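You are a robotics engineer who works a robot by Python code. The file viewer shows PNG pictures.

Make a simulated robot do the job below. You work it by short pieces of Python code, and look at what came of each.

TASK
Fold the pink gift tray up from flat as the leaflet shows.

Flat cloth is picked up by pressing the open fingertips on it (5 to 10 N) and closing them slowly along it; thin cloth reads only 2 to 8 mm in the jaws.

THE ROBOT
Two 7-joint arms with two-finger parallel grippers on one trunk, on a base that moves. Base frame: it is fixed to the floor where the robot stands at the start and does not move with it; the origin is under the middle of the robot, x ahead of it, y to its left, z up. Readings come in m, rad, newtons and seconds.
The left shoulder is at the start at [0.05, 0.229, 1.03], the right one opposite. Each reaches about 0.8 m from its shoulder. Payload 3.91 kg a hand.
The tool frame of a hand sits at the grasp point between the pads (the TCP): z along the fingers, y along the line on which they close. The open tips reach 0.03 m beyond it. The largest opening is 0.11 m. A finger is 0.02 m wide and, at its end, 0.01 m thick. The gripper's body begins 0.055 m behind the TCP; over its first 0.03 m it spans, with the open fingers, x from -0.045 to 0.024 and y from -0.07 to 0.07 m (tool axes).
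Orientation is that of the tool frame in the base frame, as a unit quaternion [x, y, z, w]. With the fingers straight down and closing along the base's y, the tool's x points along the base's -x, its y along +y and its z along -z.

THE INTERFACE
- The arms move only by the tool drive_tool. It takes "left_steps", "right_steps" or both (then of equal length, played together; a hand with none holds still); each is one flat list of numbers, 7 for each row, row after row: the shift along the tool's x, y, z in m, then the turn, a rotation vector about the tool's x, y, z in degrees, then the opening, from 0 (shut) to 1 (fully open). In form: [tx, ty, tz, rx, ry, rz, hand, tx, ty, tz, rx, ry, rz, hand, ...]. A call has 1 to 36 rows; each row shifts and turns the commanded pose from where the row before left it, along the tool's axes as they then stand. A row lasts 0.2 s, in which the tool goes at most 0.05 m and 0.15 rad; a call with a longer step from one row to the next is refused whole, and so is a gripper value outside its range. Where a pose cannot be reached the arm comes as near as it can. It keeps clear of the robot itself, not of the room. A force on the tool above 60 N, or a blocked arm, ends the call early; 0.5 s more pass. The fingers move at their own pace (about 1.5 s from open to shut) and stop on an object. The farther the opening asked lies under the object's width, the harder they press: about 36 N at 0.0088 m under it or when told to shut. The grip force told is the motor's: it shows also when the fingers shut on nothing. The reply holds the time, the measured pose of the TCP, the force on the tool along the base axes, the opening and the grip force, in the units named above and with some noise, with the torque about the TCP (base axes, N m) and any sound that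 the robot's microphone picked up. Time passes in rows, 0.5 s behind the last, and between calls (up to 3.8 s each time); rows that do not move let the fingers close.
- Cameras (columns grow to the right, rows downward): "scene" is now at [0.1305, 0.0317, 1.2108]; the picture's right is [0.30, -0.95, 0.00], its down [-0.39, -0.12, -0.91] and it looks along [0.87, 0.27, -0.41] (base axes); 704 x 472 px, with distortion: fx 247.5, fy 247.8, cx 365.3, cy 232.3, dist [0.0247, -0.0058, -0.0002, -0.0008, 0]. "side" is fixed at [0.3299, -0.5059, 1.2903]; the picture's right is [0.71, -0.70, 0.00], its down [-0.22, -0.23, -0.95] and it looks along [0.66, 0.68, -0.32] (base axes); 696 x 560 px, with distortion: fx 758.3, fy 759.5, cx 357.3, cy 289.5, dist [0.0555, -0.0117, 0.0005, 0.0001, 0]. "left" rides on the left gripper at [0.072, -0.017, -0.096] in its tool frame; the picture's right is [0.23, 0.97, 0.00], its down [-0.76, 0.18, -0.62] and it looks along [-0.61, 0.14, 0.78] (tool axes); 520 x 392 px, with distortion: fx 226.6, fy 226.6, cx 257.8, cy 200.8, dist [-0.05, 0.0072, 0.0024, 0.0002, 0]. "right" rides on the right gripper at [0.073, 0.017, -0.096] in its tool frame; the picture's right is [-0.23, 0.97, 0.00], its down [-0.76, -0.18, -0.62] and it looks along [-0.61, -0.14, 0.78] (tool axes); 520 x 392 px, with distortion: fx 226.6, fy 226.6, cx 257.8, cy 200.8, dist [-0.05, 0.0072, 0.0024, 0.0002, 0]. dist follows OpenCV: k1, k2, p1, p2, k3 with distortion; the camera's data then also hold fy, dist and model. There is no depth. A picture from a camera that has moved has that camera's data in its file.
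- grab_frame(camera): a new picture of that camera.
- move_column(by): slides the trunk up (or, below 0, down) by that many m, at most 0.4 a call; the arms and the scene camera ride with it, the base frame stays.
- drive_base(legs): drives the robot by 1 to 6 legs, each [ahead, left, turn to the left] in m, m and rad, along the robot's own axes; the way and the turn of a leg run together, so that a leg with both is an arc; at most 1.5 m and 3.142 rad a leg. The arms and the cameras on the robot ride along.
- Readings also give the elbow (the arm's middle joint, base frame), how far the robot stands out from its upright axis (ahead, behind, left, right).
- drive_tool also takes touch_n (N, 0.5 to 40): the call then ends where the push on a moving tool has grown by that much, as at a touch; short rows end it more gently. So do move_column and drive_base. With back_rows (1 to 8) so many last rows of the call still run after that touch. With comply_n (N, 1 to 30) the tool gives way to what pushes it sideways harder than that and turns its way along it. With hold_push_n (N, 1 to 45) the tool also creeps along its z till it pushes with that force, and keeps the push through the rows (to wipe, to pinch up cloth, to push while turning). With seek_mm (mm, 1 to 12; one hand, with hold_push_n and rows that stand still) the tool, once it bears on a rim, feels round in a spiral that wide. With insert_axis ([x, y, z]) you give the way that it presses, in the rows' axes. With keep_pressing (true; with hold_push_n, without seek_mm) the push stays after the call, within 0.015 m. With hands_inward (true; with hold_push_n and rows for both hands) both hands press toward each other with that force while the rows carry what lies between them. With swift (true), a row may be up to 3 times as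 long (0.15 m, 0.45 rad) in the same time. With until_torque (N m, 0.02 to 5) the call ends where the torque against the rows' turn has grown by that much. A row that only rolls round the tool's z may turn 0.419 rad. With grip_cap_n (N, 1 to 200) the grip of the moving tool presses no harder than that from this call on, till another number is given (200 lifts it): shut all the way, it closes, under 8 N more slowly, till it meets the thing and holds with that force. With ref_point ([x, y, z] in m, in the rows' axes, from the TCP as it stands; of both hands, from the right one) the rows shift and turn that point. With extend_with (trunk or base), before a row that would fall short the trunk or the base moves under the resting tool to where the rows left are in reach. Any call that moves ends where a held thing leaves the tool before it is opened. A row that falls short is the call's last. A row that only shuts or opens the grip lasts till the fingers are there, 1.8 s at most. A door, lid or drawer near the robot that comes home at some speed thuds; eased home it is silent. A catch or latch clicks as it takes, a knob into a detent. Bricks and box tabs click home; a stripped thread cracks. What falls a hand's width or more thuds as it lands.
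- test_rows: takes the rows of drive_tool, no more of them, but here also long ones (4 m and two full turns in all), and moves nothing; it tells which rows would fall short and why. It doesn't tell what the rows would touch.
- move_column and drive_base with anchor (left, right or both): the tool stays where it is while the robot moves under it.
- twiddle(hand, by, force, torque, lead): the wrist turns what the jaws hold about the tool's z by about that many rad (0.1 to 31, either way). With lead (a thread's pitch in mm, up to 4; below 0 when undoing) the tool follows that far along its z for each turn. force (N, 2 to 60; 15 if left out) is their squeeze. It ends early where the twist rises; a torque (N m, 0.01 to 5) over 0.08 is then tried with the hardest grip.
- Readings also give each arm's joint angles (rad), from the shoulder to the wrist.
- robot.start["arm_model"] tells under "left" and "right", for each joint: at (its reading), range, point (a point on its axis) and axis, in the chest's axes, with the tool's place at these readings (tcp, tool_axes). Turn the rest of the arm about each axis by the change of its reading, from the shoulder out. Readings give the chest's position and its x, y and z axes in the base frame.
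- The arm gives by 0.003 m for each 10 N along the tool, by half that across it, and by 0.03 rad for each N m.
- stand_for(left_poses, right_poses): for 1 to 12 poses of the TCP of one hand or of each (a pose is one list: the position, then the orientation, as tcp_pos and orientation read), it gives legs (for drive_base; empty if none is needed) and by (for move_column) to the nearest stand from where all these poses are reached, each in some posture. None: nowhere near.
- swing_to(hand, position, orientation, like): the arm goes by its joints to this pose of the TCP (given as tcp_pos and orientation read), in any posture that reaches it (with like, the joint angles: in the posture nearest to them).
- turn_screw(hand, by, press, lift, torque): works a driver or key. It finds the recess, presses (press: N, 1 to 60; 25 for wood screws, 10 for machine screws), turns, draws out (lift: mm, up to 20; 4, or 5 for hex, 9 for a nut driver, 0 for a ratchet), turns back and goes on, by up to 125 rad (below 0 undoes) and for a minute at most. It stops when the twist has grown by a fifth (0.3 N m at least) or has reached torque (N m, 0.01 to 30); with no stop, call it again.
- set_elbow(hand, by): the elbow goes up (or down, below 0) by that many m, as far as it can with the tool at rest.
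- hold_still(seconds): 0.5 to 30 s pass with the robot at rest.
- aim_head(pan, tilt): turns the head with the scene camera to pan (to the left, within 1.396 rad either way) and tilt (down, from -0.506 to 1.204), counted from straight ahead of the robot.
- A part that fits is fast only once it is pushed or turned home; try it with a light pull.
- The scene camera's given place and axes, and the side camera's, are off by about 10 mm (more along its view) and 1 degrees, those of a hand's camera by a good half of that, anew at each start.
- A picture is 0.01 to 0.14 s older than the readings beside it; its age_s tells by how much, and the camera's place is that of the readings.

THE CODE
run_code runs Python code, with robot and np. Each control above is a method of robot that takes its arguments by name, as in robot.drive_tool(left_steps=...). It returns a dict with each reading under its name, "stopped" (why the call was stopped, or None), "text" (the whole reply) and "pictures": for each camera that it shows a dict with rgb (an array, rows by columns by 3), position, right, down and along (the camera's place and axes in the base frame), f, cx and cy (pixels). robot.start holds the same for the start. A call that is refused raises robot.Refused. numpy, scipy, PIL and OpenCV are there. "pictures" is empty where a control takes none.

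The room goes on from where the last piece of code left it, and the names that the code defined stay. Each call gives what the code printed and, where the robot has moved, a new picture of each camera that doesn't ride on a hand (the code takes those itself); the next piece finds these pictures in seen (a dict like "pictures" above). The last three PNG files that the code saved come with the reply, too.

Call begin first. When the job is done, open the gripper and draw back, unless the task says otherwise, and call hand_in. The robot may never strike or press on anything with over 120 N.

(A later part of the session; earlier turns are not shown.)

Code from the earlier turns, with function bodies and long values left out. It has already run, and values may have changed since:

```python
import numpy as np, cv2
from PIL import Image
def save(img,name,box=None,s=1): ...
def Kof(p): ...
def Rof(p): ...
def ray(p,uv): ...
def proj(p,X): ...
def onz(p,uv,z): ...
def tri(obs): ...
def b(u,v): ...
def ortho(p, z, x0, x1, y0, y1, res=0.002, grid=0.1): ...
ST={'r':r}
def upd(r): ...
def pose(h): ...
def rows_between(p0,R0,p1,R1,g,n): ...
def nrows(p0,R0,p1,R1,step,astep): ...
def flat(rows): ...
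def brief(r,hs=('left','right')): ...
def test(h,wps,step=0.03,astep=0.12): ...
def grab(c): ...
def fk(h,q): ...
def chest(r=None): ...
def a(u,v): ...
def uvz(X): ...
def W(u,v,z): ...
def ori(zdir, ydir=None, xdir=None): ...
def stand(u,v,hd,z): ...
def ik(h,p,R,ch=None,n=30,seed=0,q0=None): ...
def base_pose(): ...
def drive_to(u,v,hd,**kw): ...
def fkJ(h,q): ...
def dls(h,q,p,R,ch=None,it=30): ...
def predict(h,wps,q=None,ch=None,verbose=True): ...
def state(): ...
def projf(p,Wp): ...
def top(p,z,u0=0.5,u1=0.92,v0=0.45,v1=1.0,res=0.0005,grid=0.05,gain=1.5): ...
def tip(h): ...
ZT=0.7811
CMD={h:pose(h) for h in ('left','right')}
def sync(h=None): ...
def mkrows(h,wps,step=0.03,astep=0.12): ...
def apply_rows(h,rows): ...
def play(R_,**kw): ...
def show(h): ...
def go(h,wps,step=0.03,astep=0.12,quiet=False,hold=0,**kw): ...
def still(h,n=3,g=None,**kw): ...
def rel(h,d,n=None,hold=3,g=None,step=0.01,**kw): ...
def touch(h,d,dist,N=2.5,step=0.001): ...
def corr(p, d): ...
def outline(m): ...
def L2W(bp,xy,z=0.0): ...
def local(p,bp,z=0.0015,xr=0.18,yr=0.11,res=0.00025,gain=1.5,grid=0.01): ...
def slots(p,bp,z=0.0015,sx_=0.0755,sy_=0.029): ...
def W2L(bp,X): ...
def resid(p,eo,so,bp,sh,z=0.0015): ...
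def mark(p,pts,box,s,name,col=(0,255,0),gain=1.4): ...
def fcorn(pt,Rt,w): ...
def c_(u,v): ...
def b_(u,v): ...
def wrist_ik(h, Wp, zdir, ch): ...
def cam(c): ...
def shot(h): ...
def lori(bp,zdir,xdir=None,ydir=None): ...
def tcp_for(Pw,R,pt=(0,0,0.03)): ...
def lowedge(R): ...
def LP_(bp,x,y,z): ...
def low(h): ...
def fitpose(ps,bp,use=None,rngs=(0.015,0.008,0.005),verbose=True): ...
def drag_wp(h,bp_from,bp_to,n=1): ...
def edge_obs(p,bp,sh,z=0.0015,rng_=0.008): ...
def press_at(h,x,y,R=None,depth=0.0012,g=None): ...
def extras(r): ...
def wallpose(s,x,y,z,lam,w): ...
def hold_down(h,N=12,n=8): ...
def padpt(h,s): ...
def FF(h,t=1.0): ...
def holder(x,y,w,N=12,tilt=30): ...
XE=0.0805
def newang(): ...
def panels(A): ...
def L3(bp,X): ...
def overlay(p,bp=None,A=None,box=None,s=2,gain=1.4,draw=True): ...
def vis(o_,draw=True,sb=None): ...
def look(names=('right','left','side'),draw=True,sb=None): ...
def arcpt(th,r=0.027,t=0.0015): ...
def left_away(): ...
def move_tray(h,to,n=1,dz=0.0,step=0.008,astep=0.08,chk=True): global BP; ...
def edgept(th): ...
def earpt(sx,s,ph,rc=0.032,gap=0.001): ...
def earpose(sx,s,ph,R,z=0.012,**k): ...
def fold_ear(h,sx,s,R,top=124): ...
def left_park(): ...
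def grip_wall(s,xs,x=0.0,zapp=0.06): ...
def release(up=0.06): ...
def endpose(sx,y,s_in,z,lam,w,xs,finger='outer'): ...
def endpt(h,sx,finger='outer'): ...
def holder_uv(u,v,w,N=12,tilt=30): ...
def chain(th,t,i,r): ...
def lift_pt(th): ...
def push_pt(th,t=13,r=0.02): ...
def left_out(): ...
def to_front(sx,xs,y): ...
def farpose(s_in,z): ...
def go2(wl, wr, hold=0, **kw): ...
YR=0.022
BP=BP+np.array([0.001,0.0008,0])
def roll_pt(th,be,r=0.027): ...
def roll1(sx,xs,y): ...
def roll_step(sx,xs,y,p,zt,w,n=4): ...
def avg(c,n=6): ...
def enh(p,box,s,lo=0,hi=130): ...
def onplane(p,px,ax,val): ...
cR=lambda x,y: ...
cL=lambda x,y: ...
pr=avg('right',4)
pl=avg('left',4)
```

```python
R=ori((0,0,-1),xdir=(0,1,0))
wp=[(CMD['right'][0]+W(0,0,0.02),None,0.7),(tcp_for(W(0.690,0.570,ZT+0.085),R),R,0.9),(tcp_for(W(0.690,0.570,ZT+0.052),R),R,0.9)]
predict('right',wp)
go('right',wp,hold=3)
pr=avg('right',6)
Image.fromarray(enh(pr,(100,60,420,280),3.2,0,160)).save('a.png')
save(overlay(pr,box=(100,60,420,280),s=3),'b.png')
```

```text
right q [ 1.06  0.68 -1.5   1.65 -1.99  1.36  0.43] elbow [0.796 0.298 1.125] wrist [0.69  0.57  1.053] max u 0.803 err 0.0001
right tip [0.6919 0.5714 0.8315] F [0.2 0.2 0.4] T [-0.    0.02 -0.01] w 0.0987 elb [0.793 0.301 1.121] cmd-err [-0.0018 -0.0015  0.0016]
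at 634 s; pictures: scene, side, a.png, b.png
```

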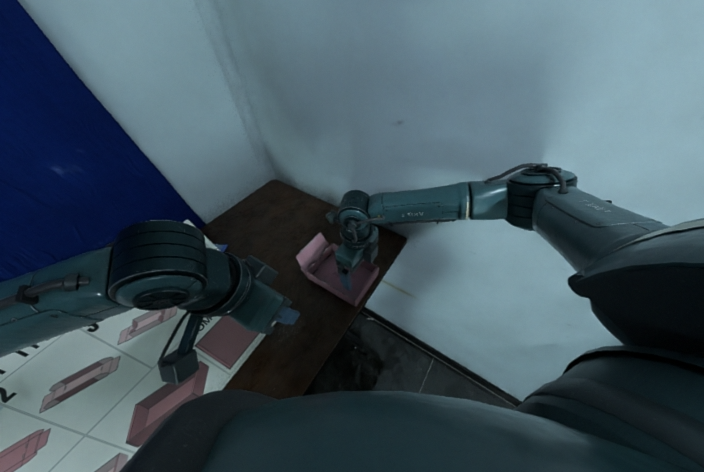

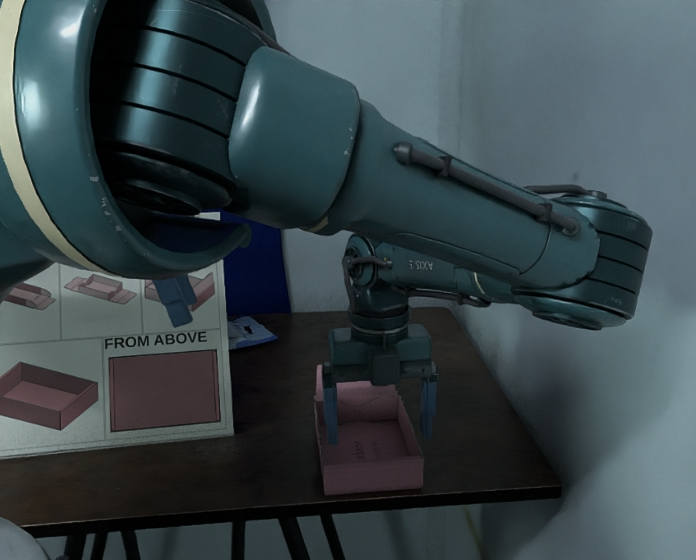

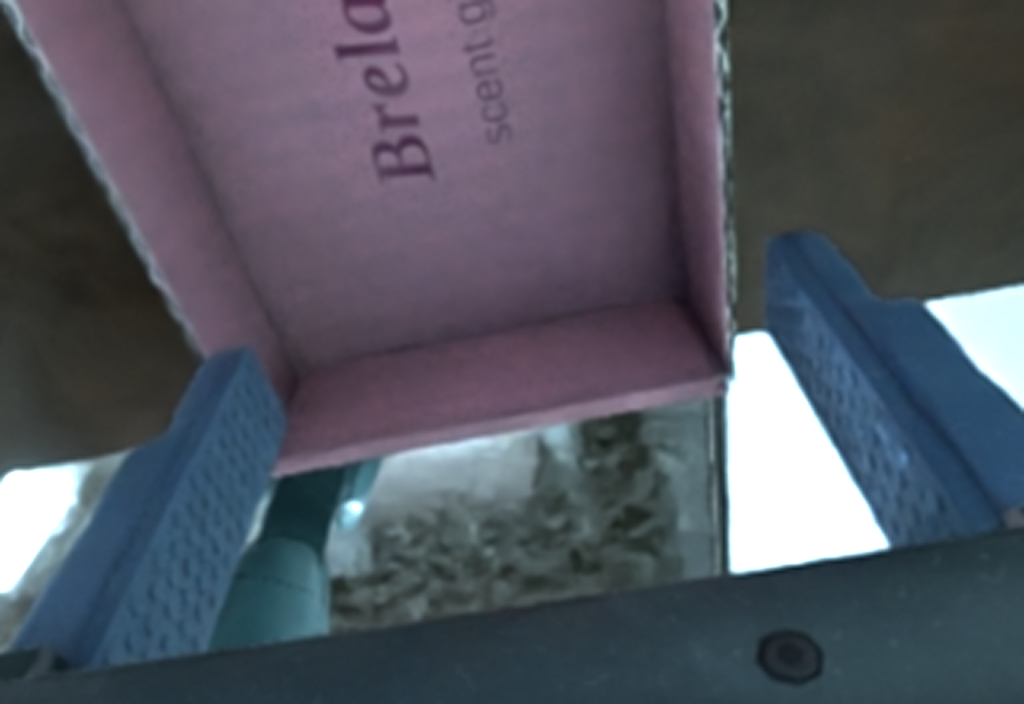

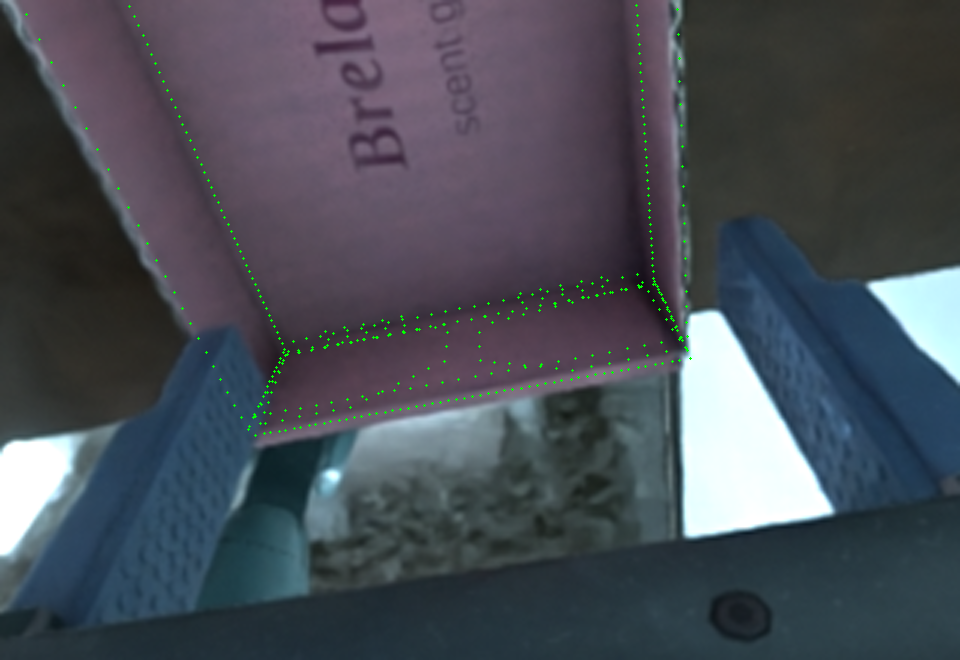

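```python
R=ori((0,0,-1),xdir=(1,0,0))
wp=[(tcp_for(W(0.70,0.565,ZT+0.09),CMD['right'][1]),None,0.3),(tcp_for(W(0.765,0.545,ZT+0.11),R),R,0.3)]
predict('right',wp);go('right',wp,hold=1)
RL=ori((np.tan(np.radians(42)),0,-1),xdir=(-1,0,0))
# camera offset
print('cam off',uvz(RL.apply([0.072,-0.017,-0.096]))-uvz(np.zeros(3)))
wp=[(W(0.62,0.562,ZT+0.12),RL,0.7),(W(0.665,0.562,ZT+0.075),RL,0.7)]
predict('left',wp);go('left',wp,hold=3)
pl=avg('left',4)
save(overlay(pl,s=2,draw=False),'a.png')
print(W2L(BP,np.array(pl['position'])))
```

```text
right q [ 1.03  0.85 -1.27  1.68 -1.93  1.49  1.8 ] elbow [0.814 0.25  1.141] wrist [0.765 0.545 1.111] max u 0.814 err 0.0001
right tip [0.7659 0.5484 0.8878] F [-0.1  0.1  0.4] T [-0.    0.02  0.  ] w 0.0326 elb [0.812 0.252 1.138] cmd-err [-0.0009 -0.0035  0.0033]
cam off [-0.1177 -0.017   0.0232]
left q [ 0.92  0.1  -1.61  1.45  0.53 -0.76  0.62] elbow [0.262 0.666 1.058] wrist [0.538 0.562 0.997] max u 0.538 err 0.0000
left tip [0.6861 0.5608 0.8332] F [ 0.8 -0.3 -0.1] T [-0.02  0.02 -0.01] w 0.0771 elb [0.264 0.664 1.058] cmd-err [-0.0011  0.0012  0.0005]
[ 0.0734 -0.136   0.0938]
at 640 s; pictures: scene, side, a.png
```

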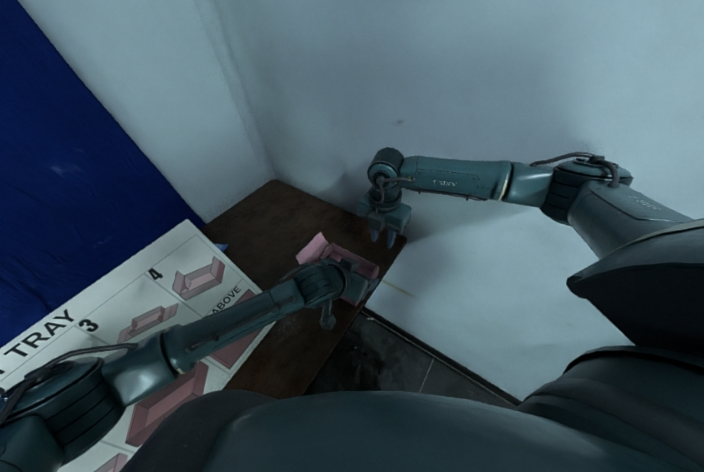

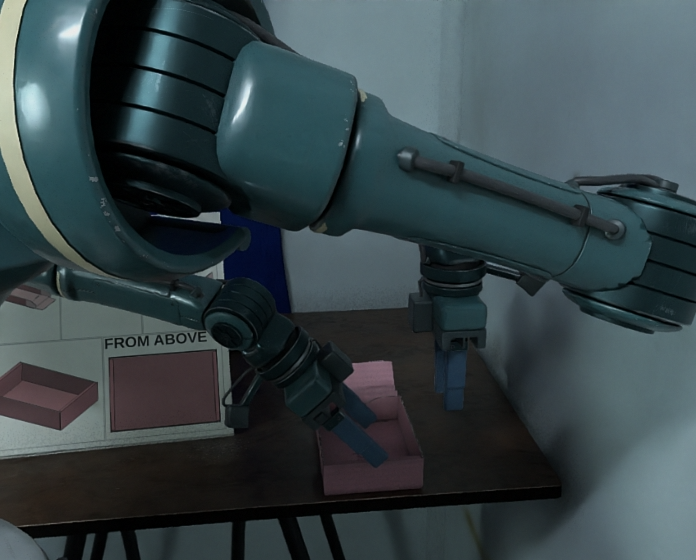

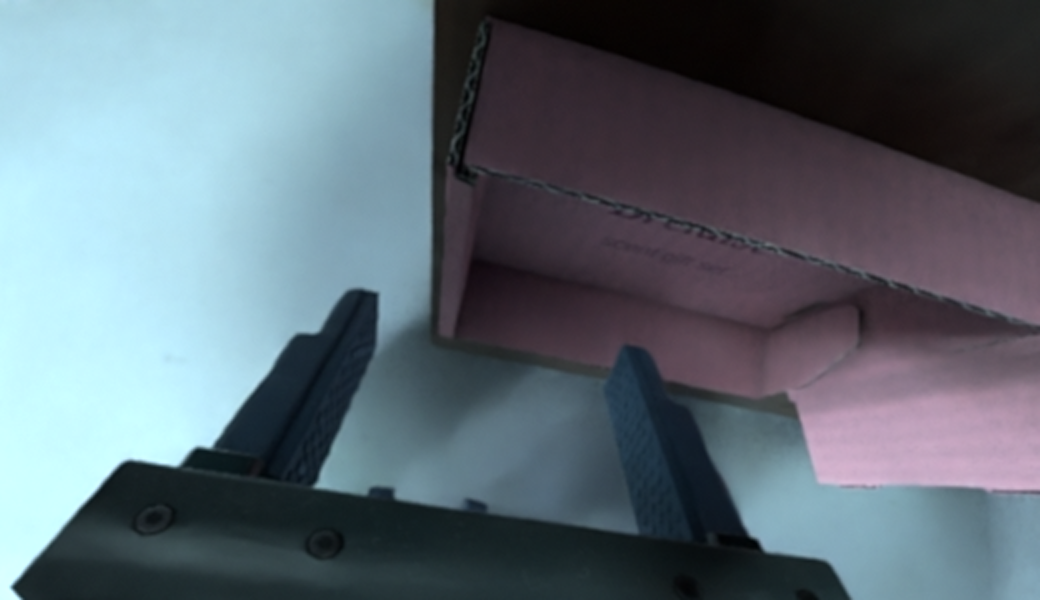

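```python
go('left',[(W(0.685,0.560,ZT+0.040),RL,0.7)],step=0.012,hold=3)
pl=avg('left',8)
print(W2L(BP,np.array(pl['position'])))
u,v=projf(pl,L3(BP,np.array([[XE-0.002,-0.056,0.038]])));print(u,v)
cx,cy=int(u[0]),int(v[0])
bx=(cx-35,max(0,cy-45),cx+45,cy+35)
Image.fromarray(enh(pl,bx,12,0,120)[::-1,::-1].copy()).save('b.png');print(bx)
save(overlay(pl,s=2,draw=False)[::-1,::-1],'a.png')
```

```text
left tip [0.7064 0.5588 0.7994] F [-0.6  0.   1. ] T [0.01 0.01 0.03] w 0.0771 elb [0.286 0.644 1.049] cmd-err [-0.0014  0.0012 -0.0007]
[ 0.0746 -0.1153  0.0611]
[216.5686] [150.3558]
(181, 105, 261, 185)
at 642 s; pictures: scene, side, b.png, a.png
```

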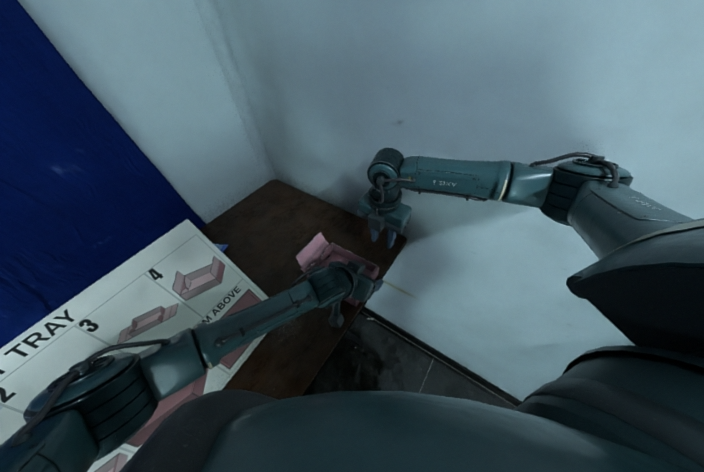

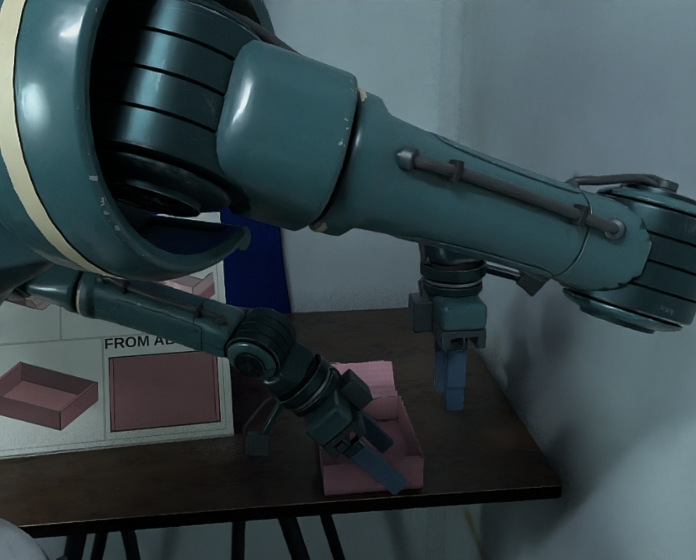

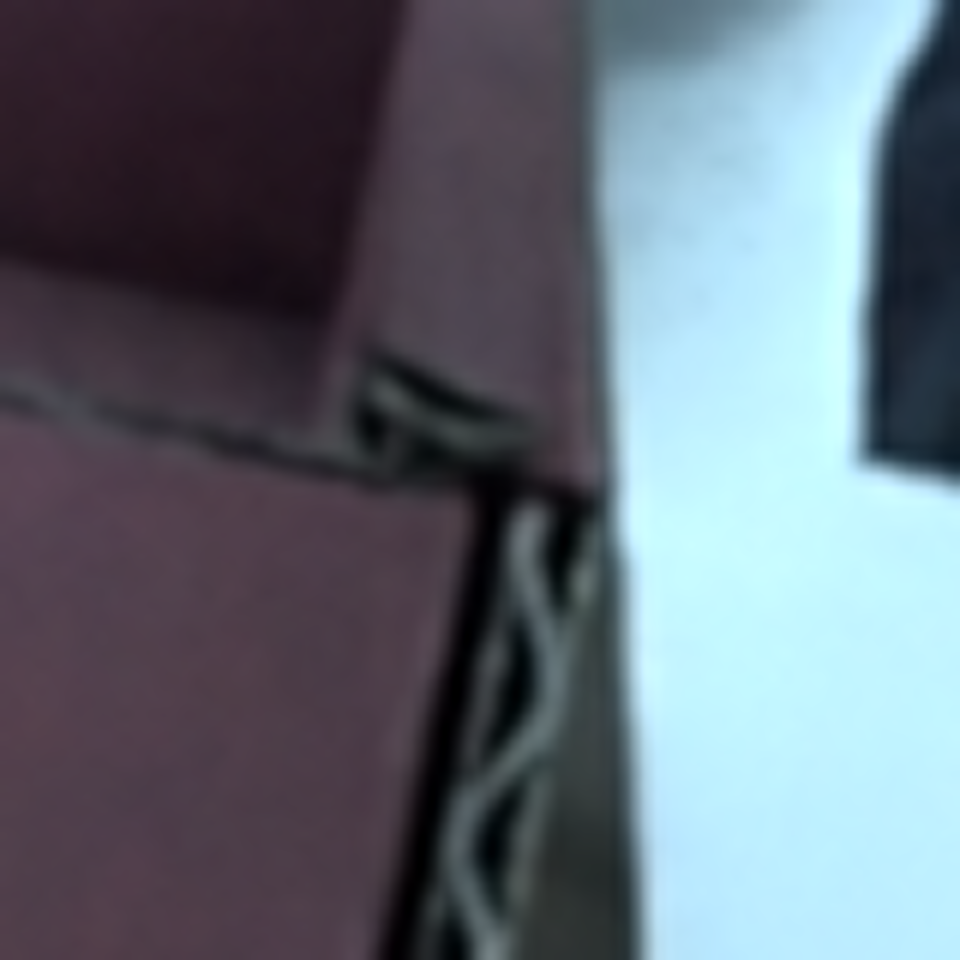

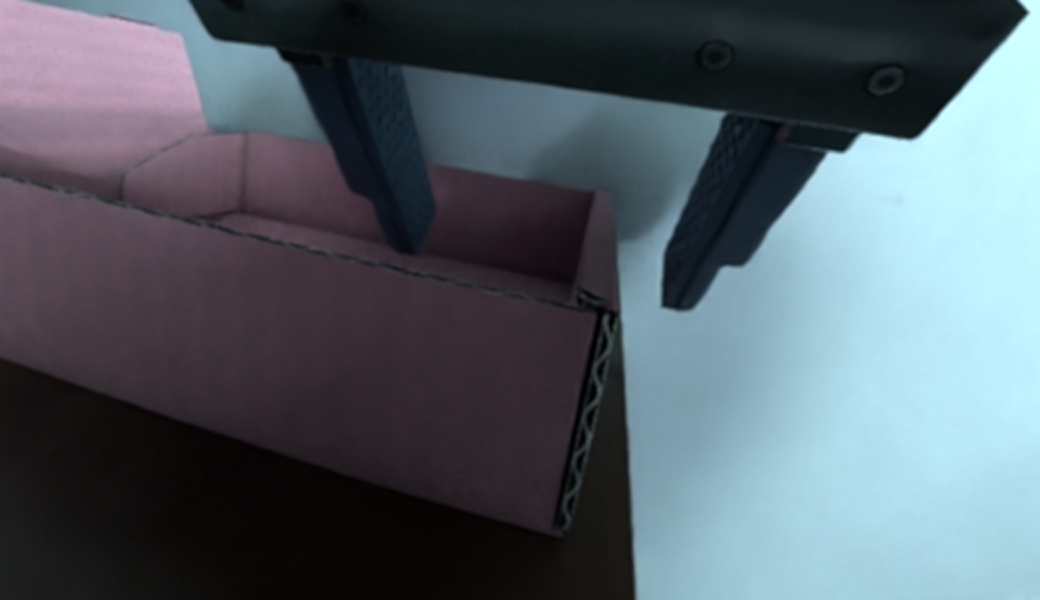

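```python
PROF0=pl
go('left',[(W(0.665,0.562,ZT+0.085),RL,0.7),(W(0.62,0.59,ZT+0.125),RL,0.45)],step=0.015,hold=0,quiet=True)
holder_uv(0.656,0.649,0.05,N=18)
wp=[endpose(1,YR+0.002,0.016,0.075,-10,0.030,1,'inner')]
predict('right',wp);go('right',wp,hold=2)
go('right',[endpose(1,YR+0.002,0.012,0.045,-10,0.030,1,'inner'),endpose(1,YR+0.002,0.010,0.0105,-10,0.030,1,'inner')],step=0.006,hold=4)
print(endpt('right',1,'inner'));show('left')
_=look(('left','right','side'),False,sb=(250,330,530,560))
```

```text
left q [ 1.08  0.13 -1.62  1.29  0.98 -0.83  0.29] elbow [0.268 0.694 1.1  ] wrist [0.555 0.649 1.022] max u 0.555 err 0.0000
  ! ["stopped in row 8 (left hand): the force on the tool changed by as much as was asked; the commanded pose now lies on the row's line, as far along as the tool got"]
left tip [0.6663 0.6486 0.7865] F [-0.5 -0.2 -0.9] T [-0.01  0.    0.  ] w 0.0494 elb [0.277 0.676 1.077] cmd-err [-0.0001 -0.0002  0.    ]
left tip [0.6663 0.6482 0.7868] F [-4.   0.9 16.2] T [-0.11  0.    0.  ] w 0.0492 elb [0.273 0.677 1.079] cmd-err [0. 0. 0.]
right q [ 1.02  0.67 -1.36  1.62 -1.94  1.61  1.94] elbow [0.793 0.295 1.12 ] wrist [0.705 0.579 1.075] max u 0.807 err 0.0000
right tip [0.7059 0.5429 0.8551] F [-0.1  0.3 -0.5] T [-0.02  0.02 -0.01] w 0.0296 elb [0.793 0.3   1.118] cmd-err [-0.0014 -0.0016  0.0036]
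right tip [0.705  0.5387 0.7903] F [-0.4 -0.6 -0.2] T [ 0.01  0.01 -0.01] w 0.0296 elb [0.778 0.3   1.091] cmd-err [-0.0006 -0.0034  0.0039]
[0.0132 0.0066 0.0246]
left tip [0.6664 0.6481 0.7868] F [-4.1  0.5 17.7] T [-0.16 -0.01 -0.01] w 0.0492 elb [0.273 0.677 1.079] cmd-err [-0.0001  0.      0.    ]
at 657 s; pictures: scene, side, a.png, b.png
```

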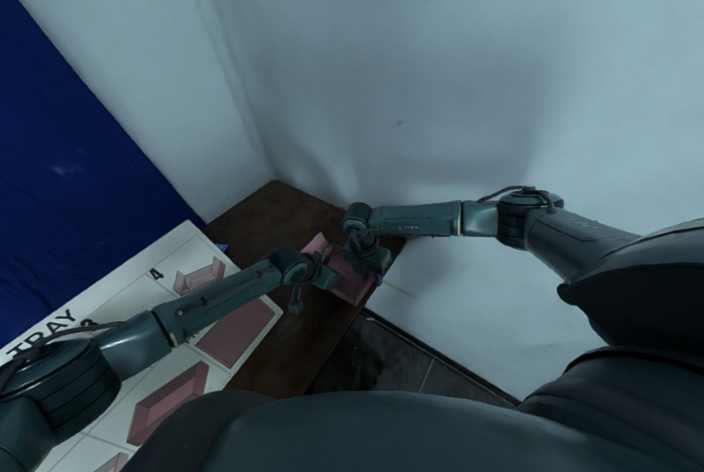

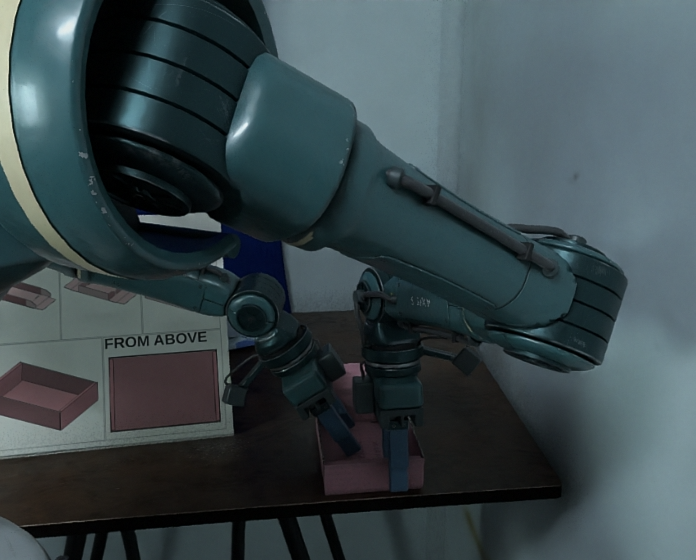

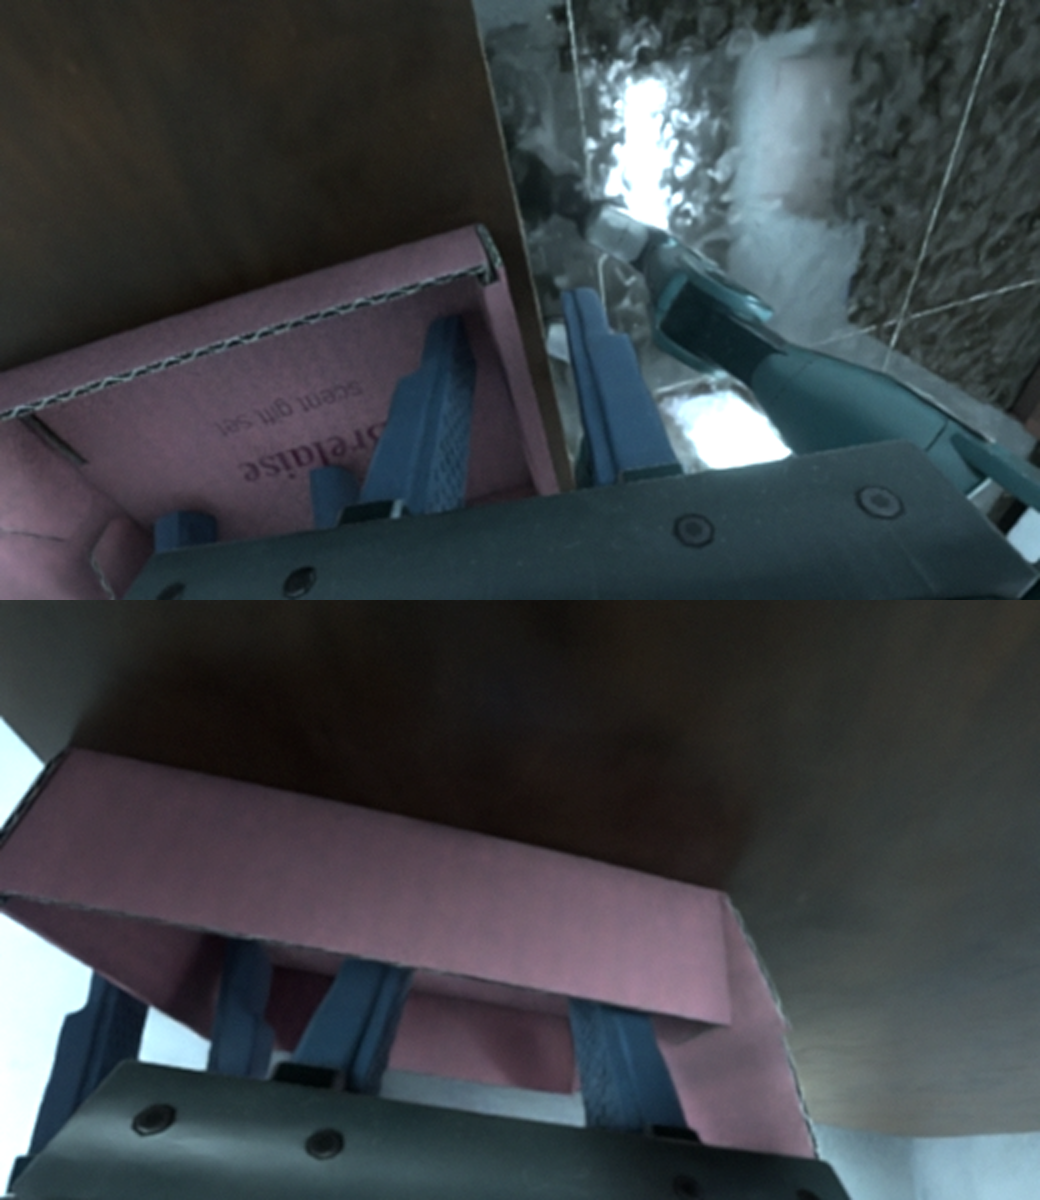

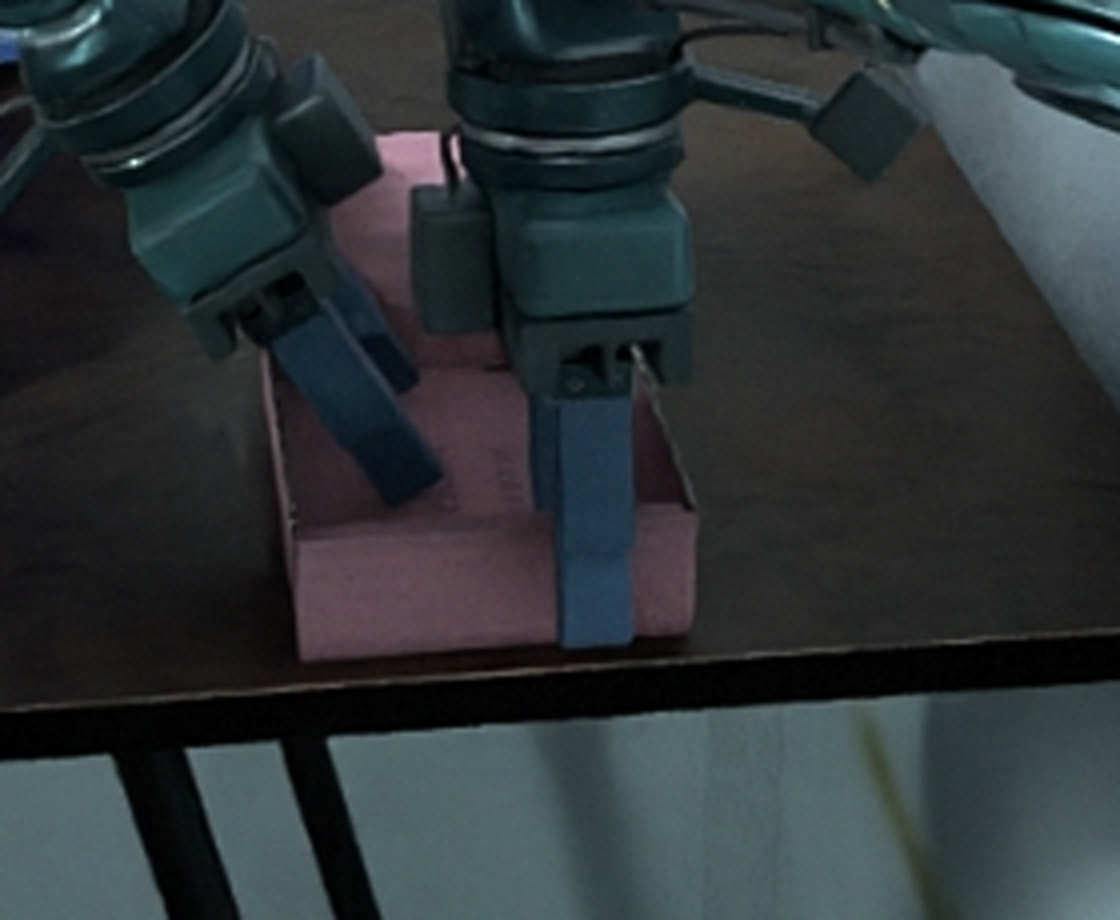

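```python
def Fuv(h):
    r=ST['r'];F=np.array(r.get(h+'_mean force',r[h+'_contact_force']));return uvz(F)-uvz(np.zeros(3))
for k in range(10):
    r=rel('right',(0,-0.003 if k<2 else -0.0015,0),n=2,hold=3,quiet=True)
    F=Fuv('right');print(k,endpt('right',1,'inner'),F.round(1),'w',ST['r']['right_grip_width'],'L',Fuv('left').round(1))
    if F[1]>11 or extras(r): break
pr=avg('right',3)
Image.fromarray(enh(pr,(200,90,300,210),9)).save('a.png')
```

```text
0 [0.0108 0.0084 0.0249] [-0.1  0.  -0.2] w 0.0296 L [-3.9  0.8 18.2]
1 [0.0069 0.0082 0.0242] [-0.1  0.1  0.2] w 0.0296 L [-3.9  0.8 17.9]
2 [0.0062 0.0079 0.0245] [0.1 1.5 0.3] w 0.0299 L [-3.6  0.2 18. ]
3 [0.006  0.0079 0.0246] [-0.6  4.6 -0.6] w 0.0303 L [-3.8  0.1 17.8]
4 [0.0053 0.0075 0.0234] [-0.7  4.6 -0.9] w 0.0303 L [-4.   0.1 18.3]
5 [0.0048 0.0085 0.0239] [ 0.3  6.6 -1.3] w 0.0306 L [-3.1 -0.5 18. ]
6 [0.0035 0.0075 0.0251] [-0.4  7.2 -1.4] w 0.0307 L [-3.2 -1.4 18. ]
7 [0.0016 0.0074 0.0245] [-0.8  7.8 -1.6] w 0.0312 L [-2.  -2.7 18. ]
8 [0.0007 0.0066 0.0243] [-0.5  8.4 -3.6] w 0.0307 L [-2.1 -4.  17.4]
9 [0.0002 0.0087 0.0243] [ 0.5  9.5 -2.1] w 0.0308 L [-2.4 -4.5 17.2]
at 668 s; pictures: scene, side, a.png
```

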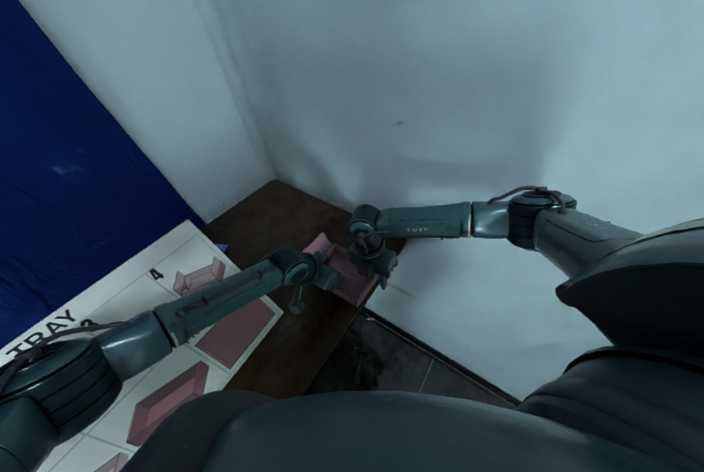

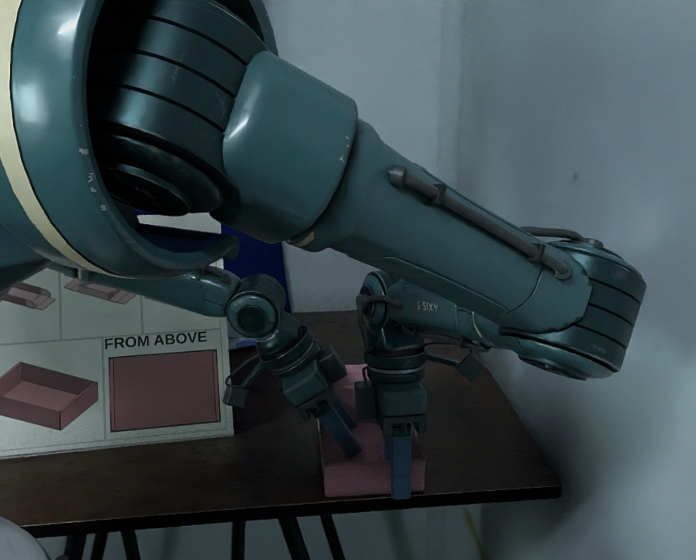

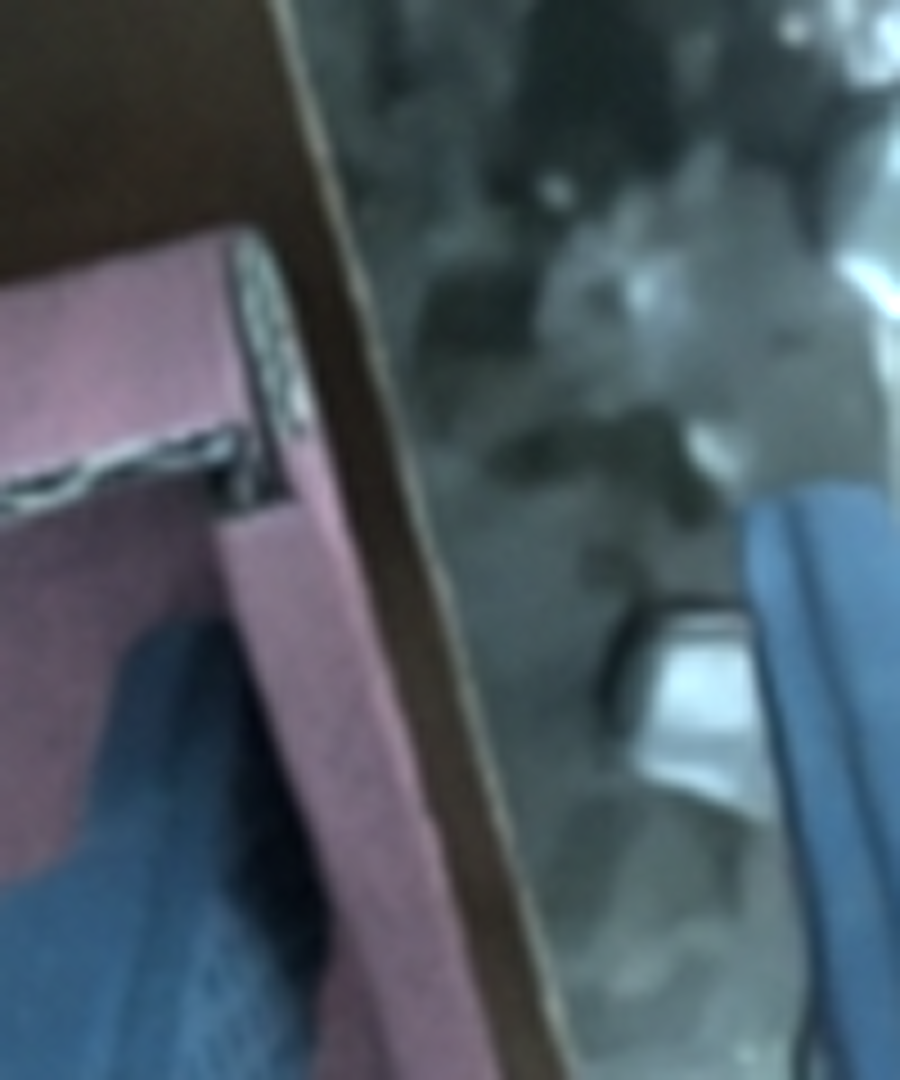

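```python
rel('right',(0,0.009,0),n=5,hold=2);rel('right',(0,0.004,0.002),n=2,hold=1)
rel('right',(0,0.004,0.06),hold=0,step=0.015)
R=ori((0,0,-1),xdir=(1,0,0))
go('right',[(tcp_for(W(0.765,0.545,ZT+0.11),R),R,0.3)],hold=1)
sync('left');rel('left',(-0.002,0,0.012),hold=1,quiet=True);sync('left')
rel('left',(-0.01,0,0.06),hold=0,quiet=True,step=0.02)
def profile(dv=0.0,name='b.png'):
    go('left',[(W(0.665,0.560+dv,ZT+0.085),RL,0.7)],hold=1,quiet=True)
    go('left',[(W(0.685,0.560+dv,ZT+0.040),RL,0.7)],step=0.012,hold=3)
    pl=avg('left',8)
    return pl
pl=profile(-0.003);PROF1=pl
bx=(176,105,266,185)
a0=enh(PROF0,bx,7,0,120)[::-1,::-1];a1=enh(pl,bx,7,0,120)[::-1,::-1]
Image.fromarray(np.hstack([a0,a1])).save('b.png')
save(overlay(pl,s=2,draw=False)[::-1,::-1],'a.png')
```

```text
right tip [0.7057 0.5293 0.7921] F [0.3 0.6 0.6] T [-0.01 -0.02 -0.02] w 0.0296 elb [0.78  0.293 1.092] cmd-err [-0.0013 -0.0031  0.0021]
right tip [0.7057 0.5319 0.7941] F [ 0.1  0.9 -0.7] T [ 0.   -0.02  0.  ] w 0.0296 elb [0.782 0.293 1.093] cmd-err [-0.0013 -0.0017  0.0021]
right tip [0.7041 0.5379 0.8541] F [ 0.2 -0.3 -0.2] T [0.02 0.   0.02] w 0.0296 elb [0.794 0.294 1.114] cmd-err [ 0.0003 -0.0037  0.0021]
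right tip [0.7661 0.5499 0.889 ] F [ 0.8 -0.7 -0.2] T [-0.02  0.04  0.02] w 0.0327 elb [0.813 0.253 1.138] cmd-err [-0.0011 -0.005   0.0021]
left tip [0.706  0.5569 0.8007] F [ 0.6 -0.2 -1.1] T [-0.02  0.02 -0.02] w 0.077 elb [0.284 0.641 1.049] cmd-err [-0.001   0.0003 -0.002 ]
at 677 s; pictures: scene, side, b.png, a.png
```

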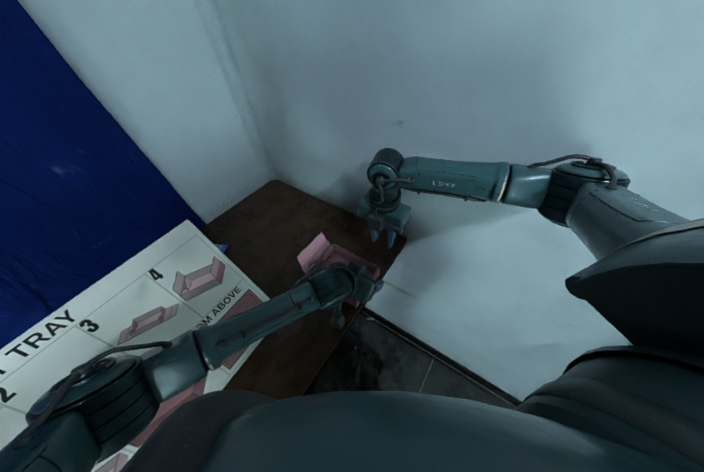

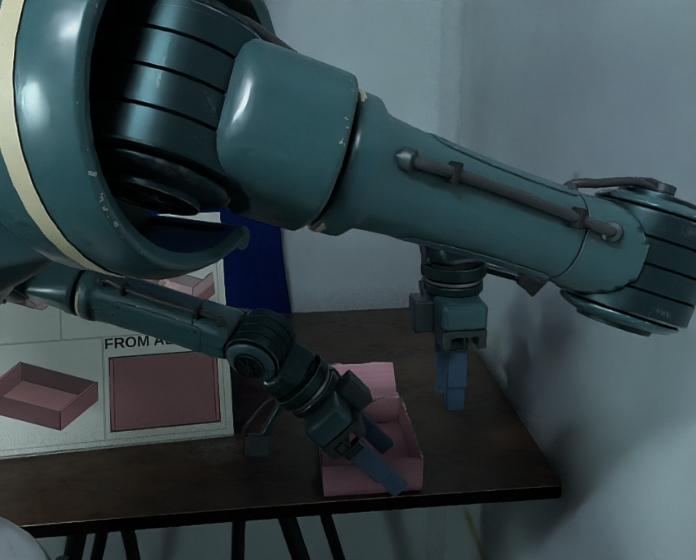

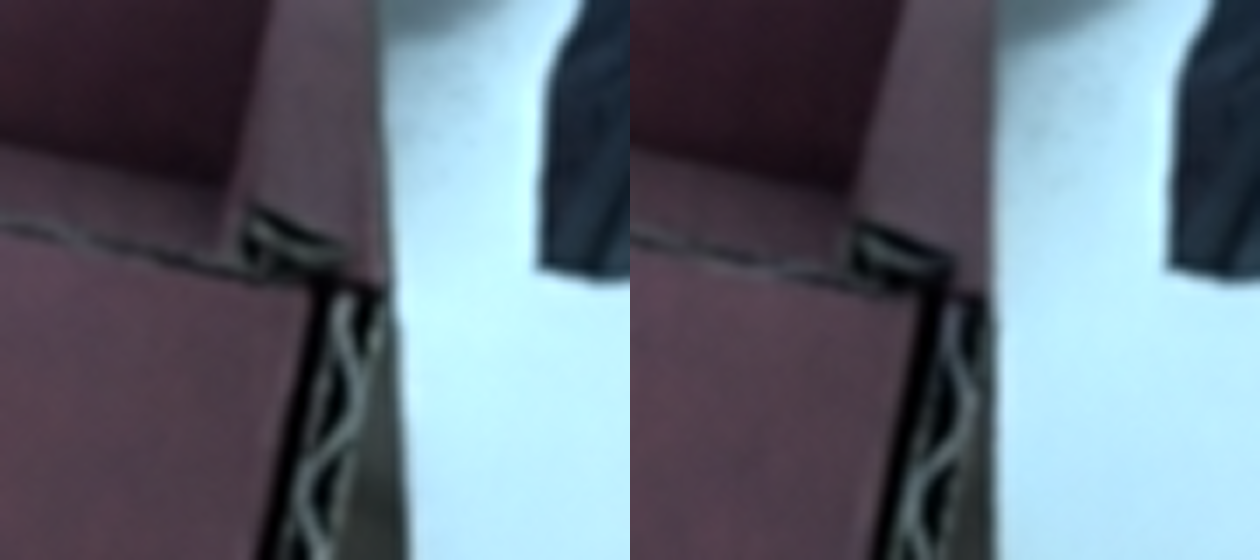

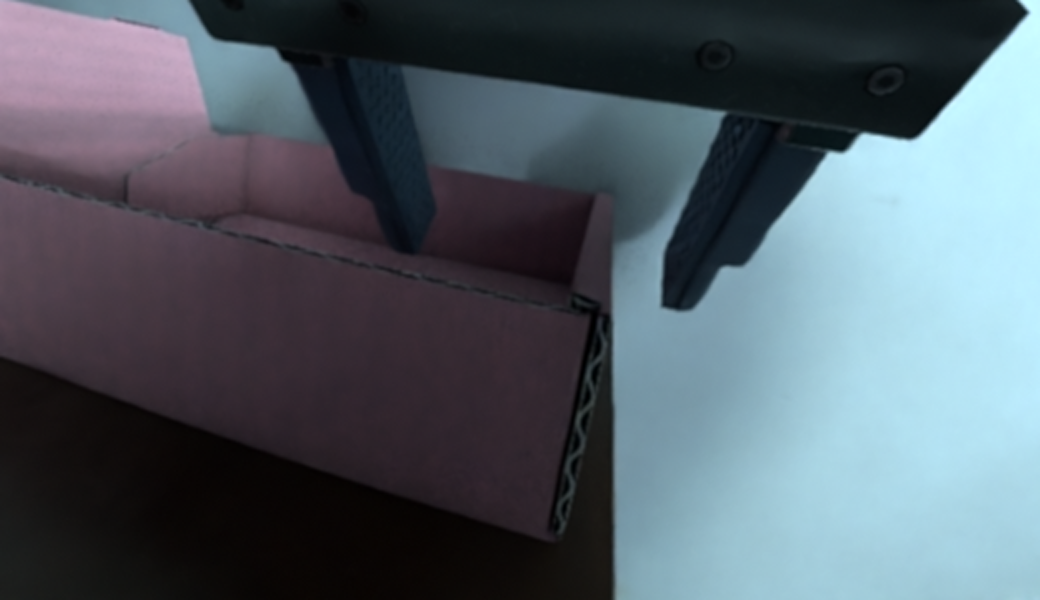

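```python
def prof_out():
    go('left',[(CMD['left'][0]+W(-0.02,0,0.045),RL,0.7),(W(0.60,0.575,ZT+0.135),RL,0.45)],step=0.015,hold=0,quiet=True);left_park()
prof_out()
BP=np.array([0.6815,0.6180,np.radians(270.3)])
R=lori(BP,(0,0,-1),xdir=(-1,0,0))
wp=[(tcp_for(W(0.72,0.55,ZT+0.10),R),R,0.45),(tcp_for(LP_(BP,XE-0.006,0,0.055),R),R,0.45)]
predict('right',wp);go('right',wp,hold=3)
pr=avg('right',3)
save(overlay(pr,box=(100,30,420,270),s=3),'a.png')
```

```text
left tip [0.4792 0.5816 0.9924] F [0.6 0.5 0.9] T [ 0.01 -0.02 -0.02] w 0.0493 elb [0.169 0.75  1.171] cmd-err [-0.0005  0.0037 -0.0011]
right q [ 1.03  0.74 -1.49  1.77 -2.02  1.37  0.48] elbow [0.802 0.277 1.126] wrist [0.682 0.544 1.056] max u 0.814 err 0.0001
right tip [0.681  0.5467 0.834 ] F [0.2 0.6 0.5] T [0.01 0.02 0.  ] w 0.0498 elb [0.8   0.276 1.123] cmd-err [ 0.0009 -0.0032  0.0021]
at 686 s; pictures: scene, side, a.png
```

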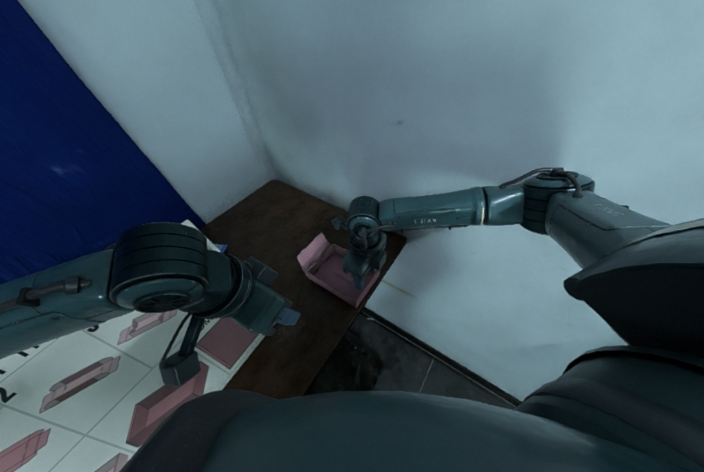

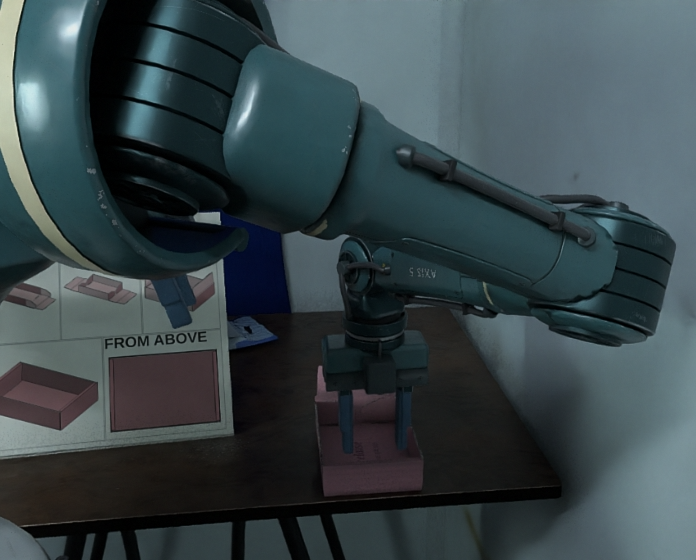

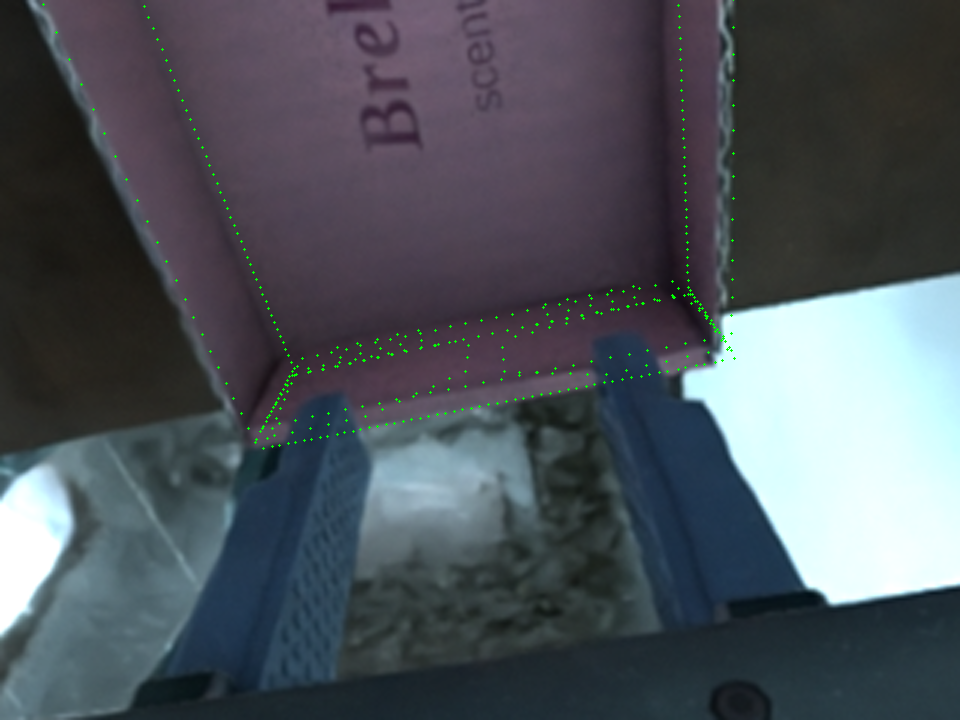

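```python
BP=np.array([0.6803,0.6182,np.radians(269.4)])
rel('right',(-0.0015,-0.0025,-0.007),hold=2)
touch('right',(0,0,-1),0.012,N=2.5)
for k in range(8):
    r=rel('right',(0,0,-0.0012),n=2,hold=3,quiet=True)
    F=Fuv('right');p,R=pose('right');print(k,W2L(BP,p+R.apply([0,0,0.03])).round(4),F.round(1))
    if F[2]>15 or extras(r): break
pr=avg('right',3)
Image.fromarray(enh(pr,(150,100,380,260),4.5,0,150)).save('a.png')
```

```text
right tip [0.681  0.5434 0.8266] F [-0.  -0.1  0.4] T [ 0.02 -0.02  0.02] w 0.0498 elb [0.801 0.276 1.116] cmd-err [-0.0006 -0.0024  0.0025]
  ! ["stopped in row 9 (right hand): the force on the tool changed by as much as was asked; the commanded pose now lies on the row's line, as far along as the tool got"]
right tip [0.6817 0.5438 0.8215] F [-0.4 -0.2  0.7] T [ 0.02 -0.02  0.  ] w 0.0498 elb [0.796 0.278 1.113] cmd-err [-0.     -0.0001  0.    ]
0 [0.0743 0.0023 0.0403] [-0.1 -0.2  2.4]
  ! ['heard: click, click']
1 [0.0739 0.0023 0.04  ] [0.  0.  4.1]
at 692 s; pictures: scene, side, a.png
```

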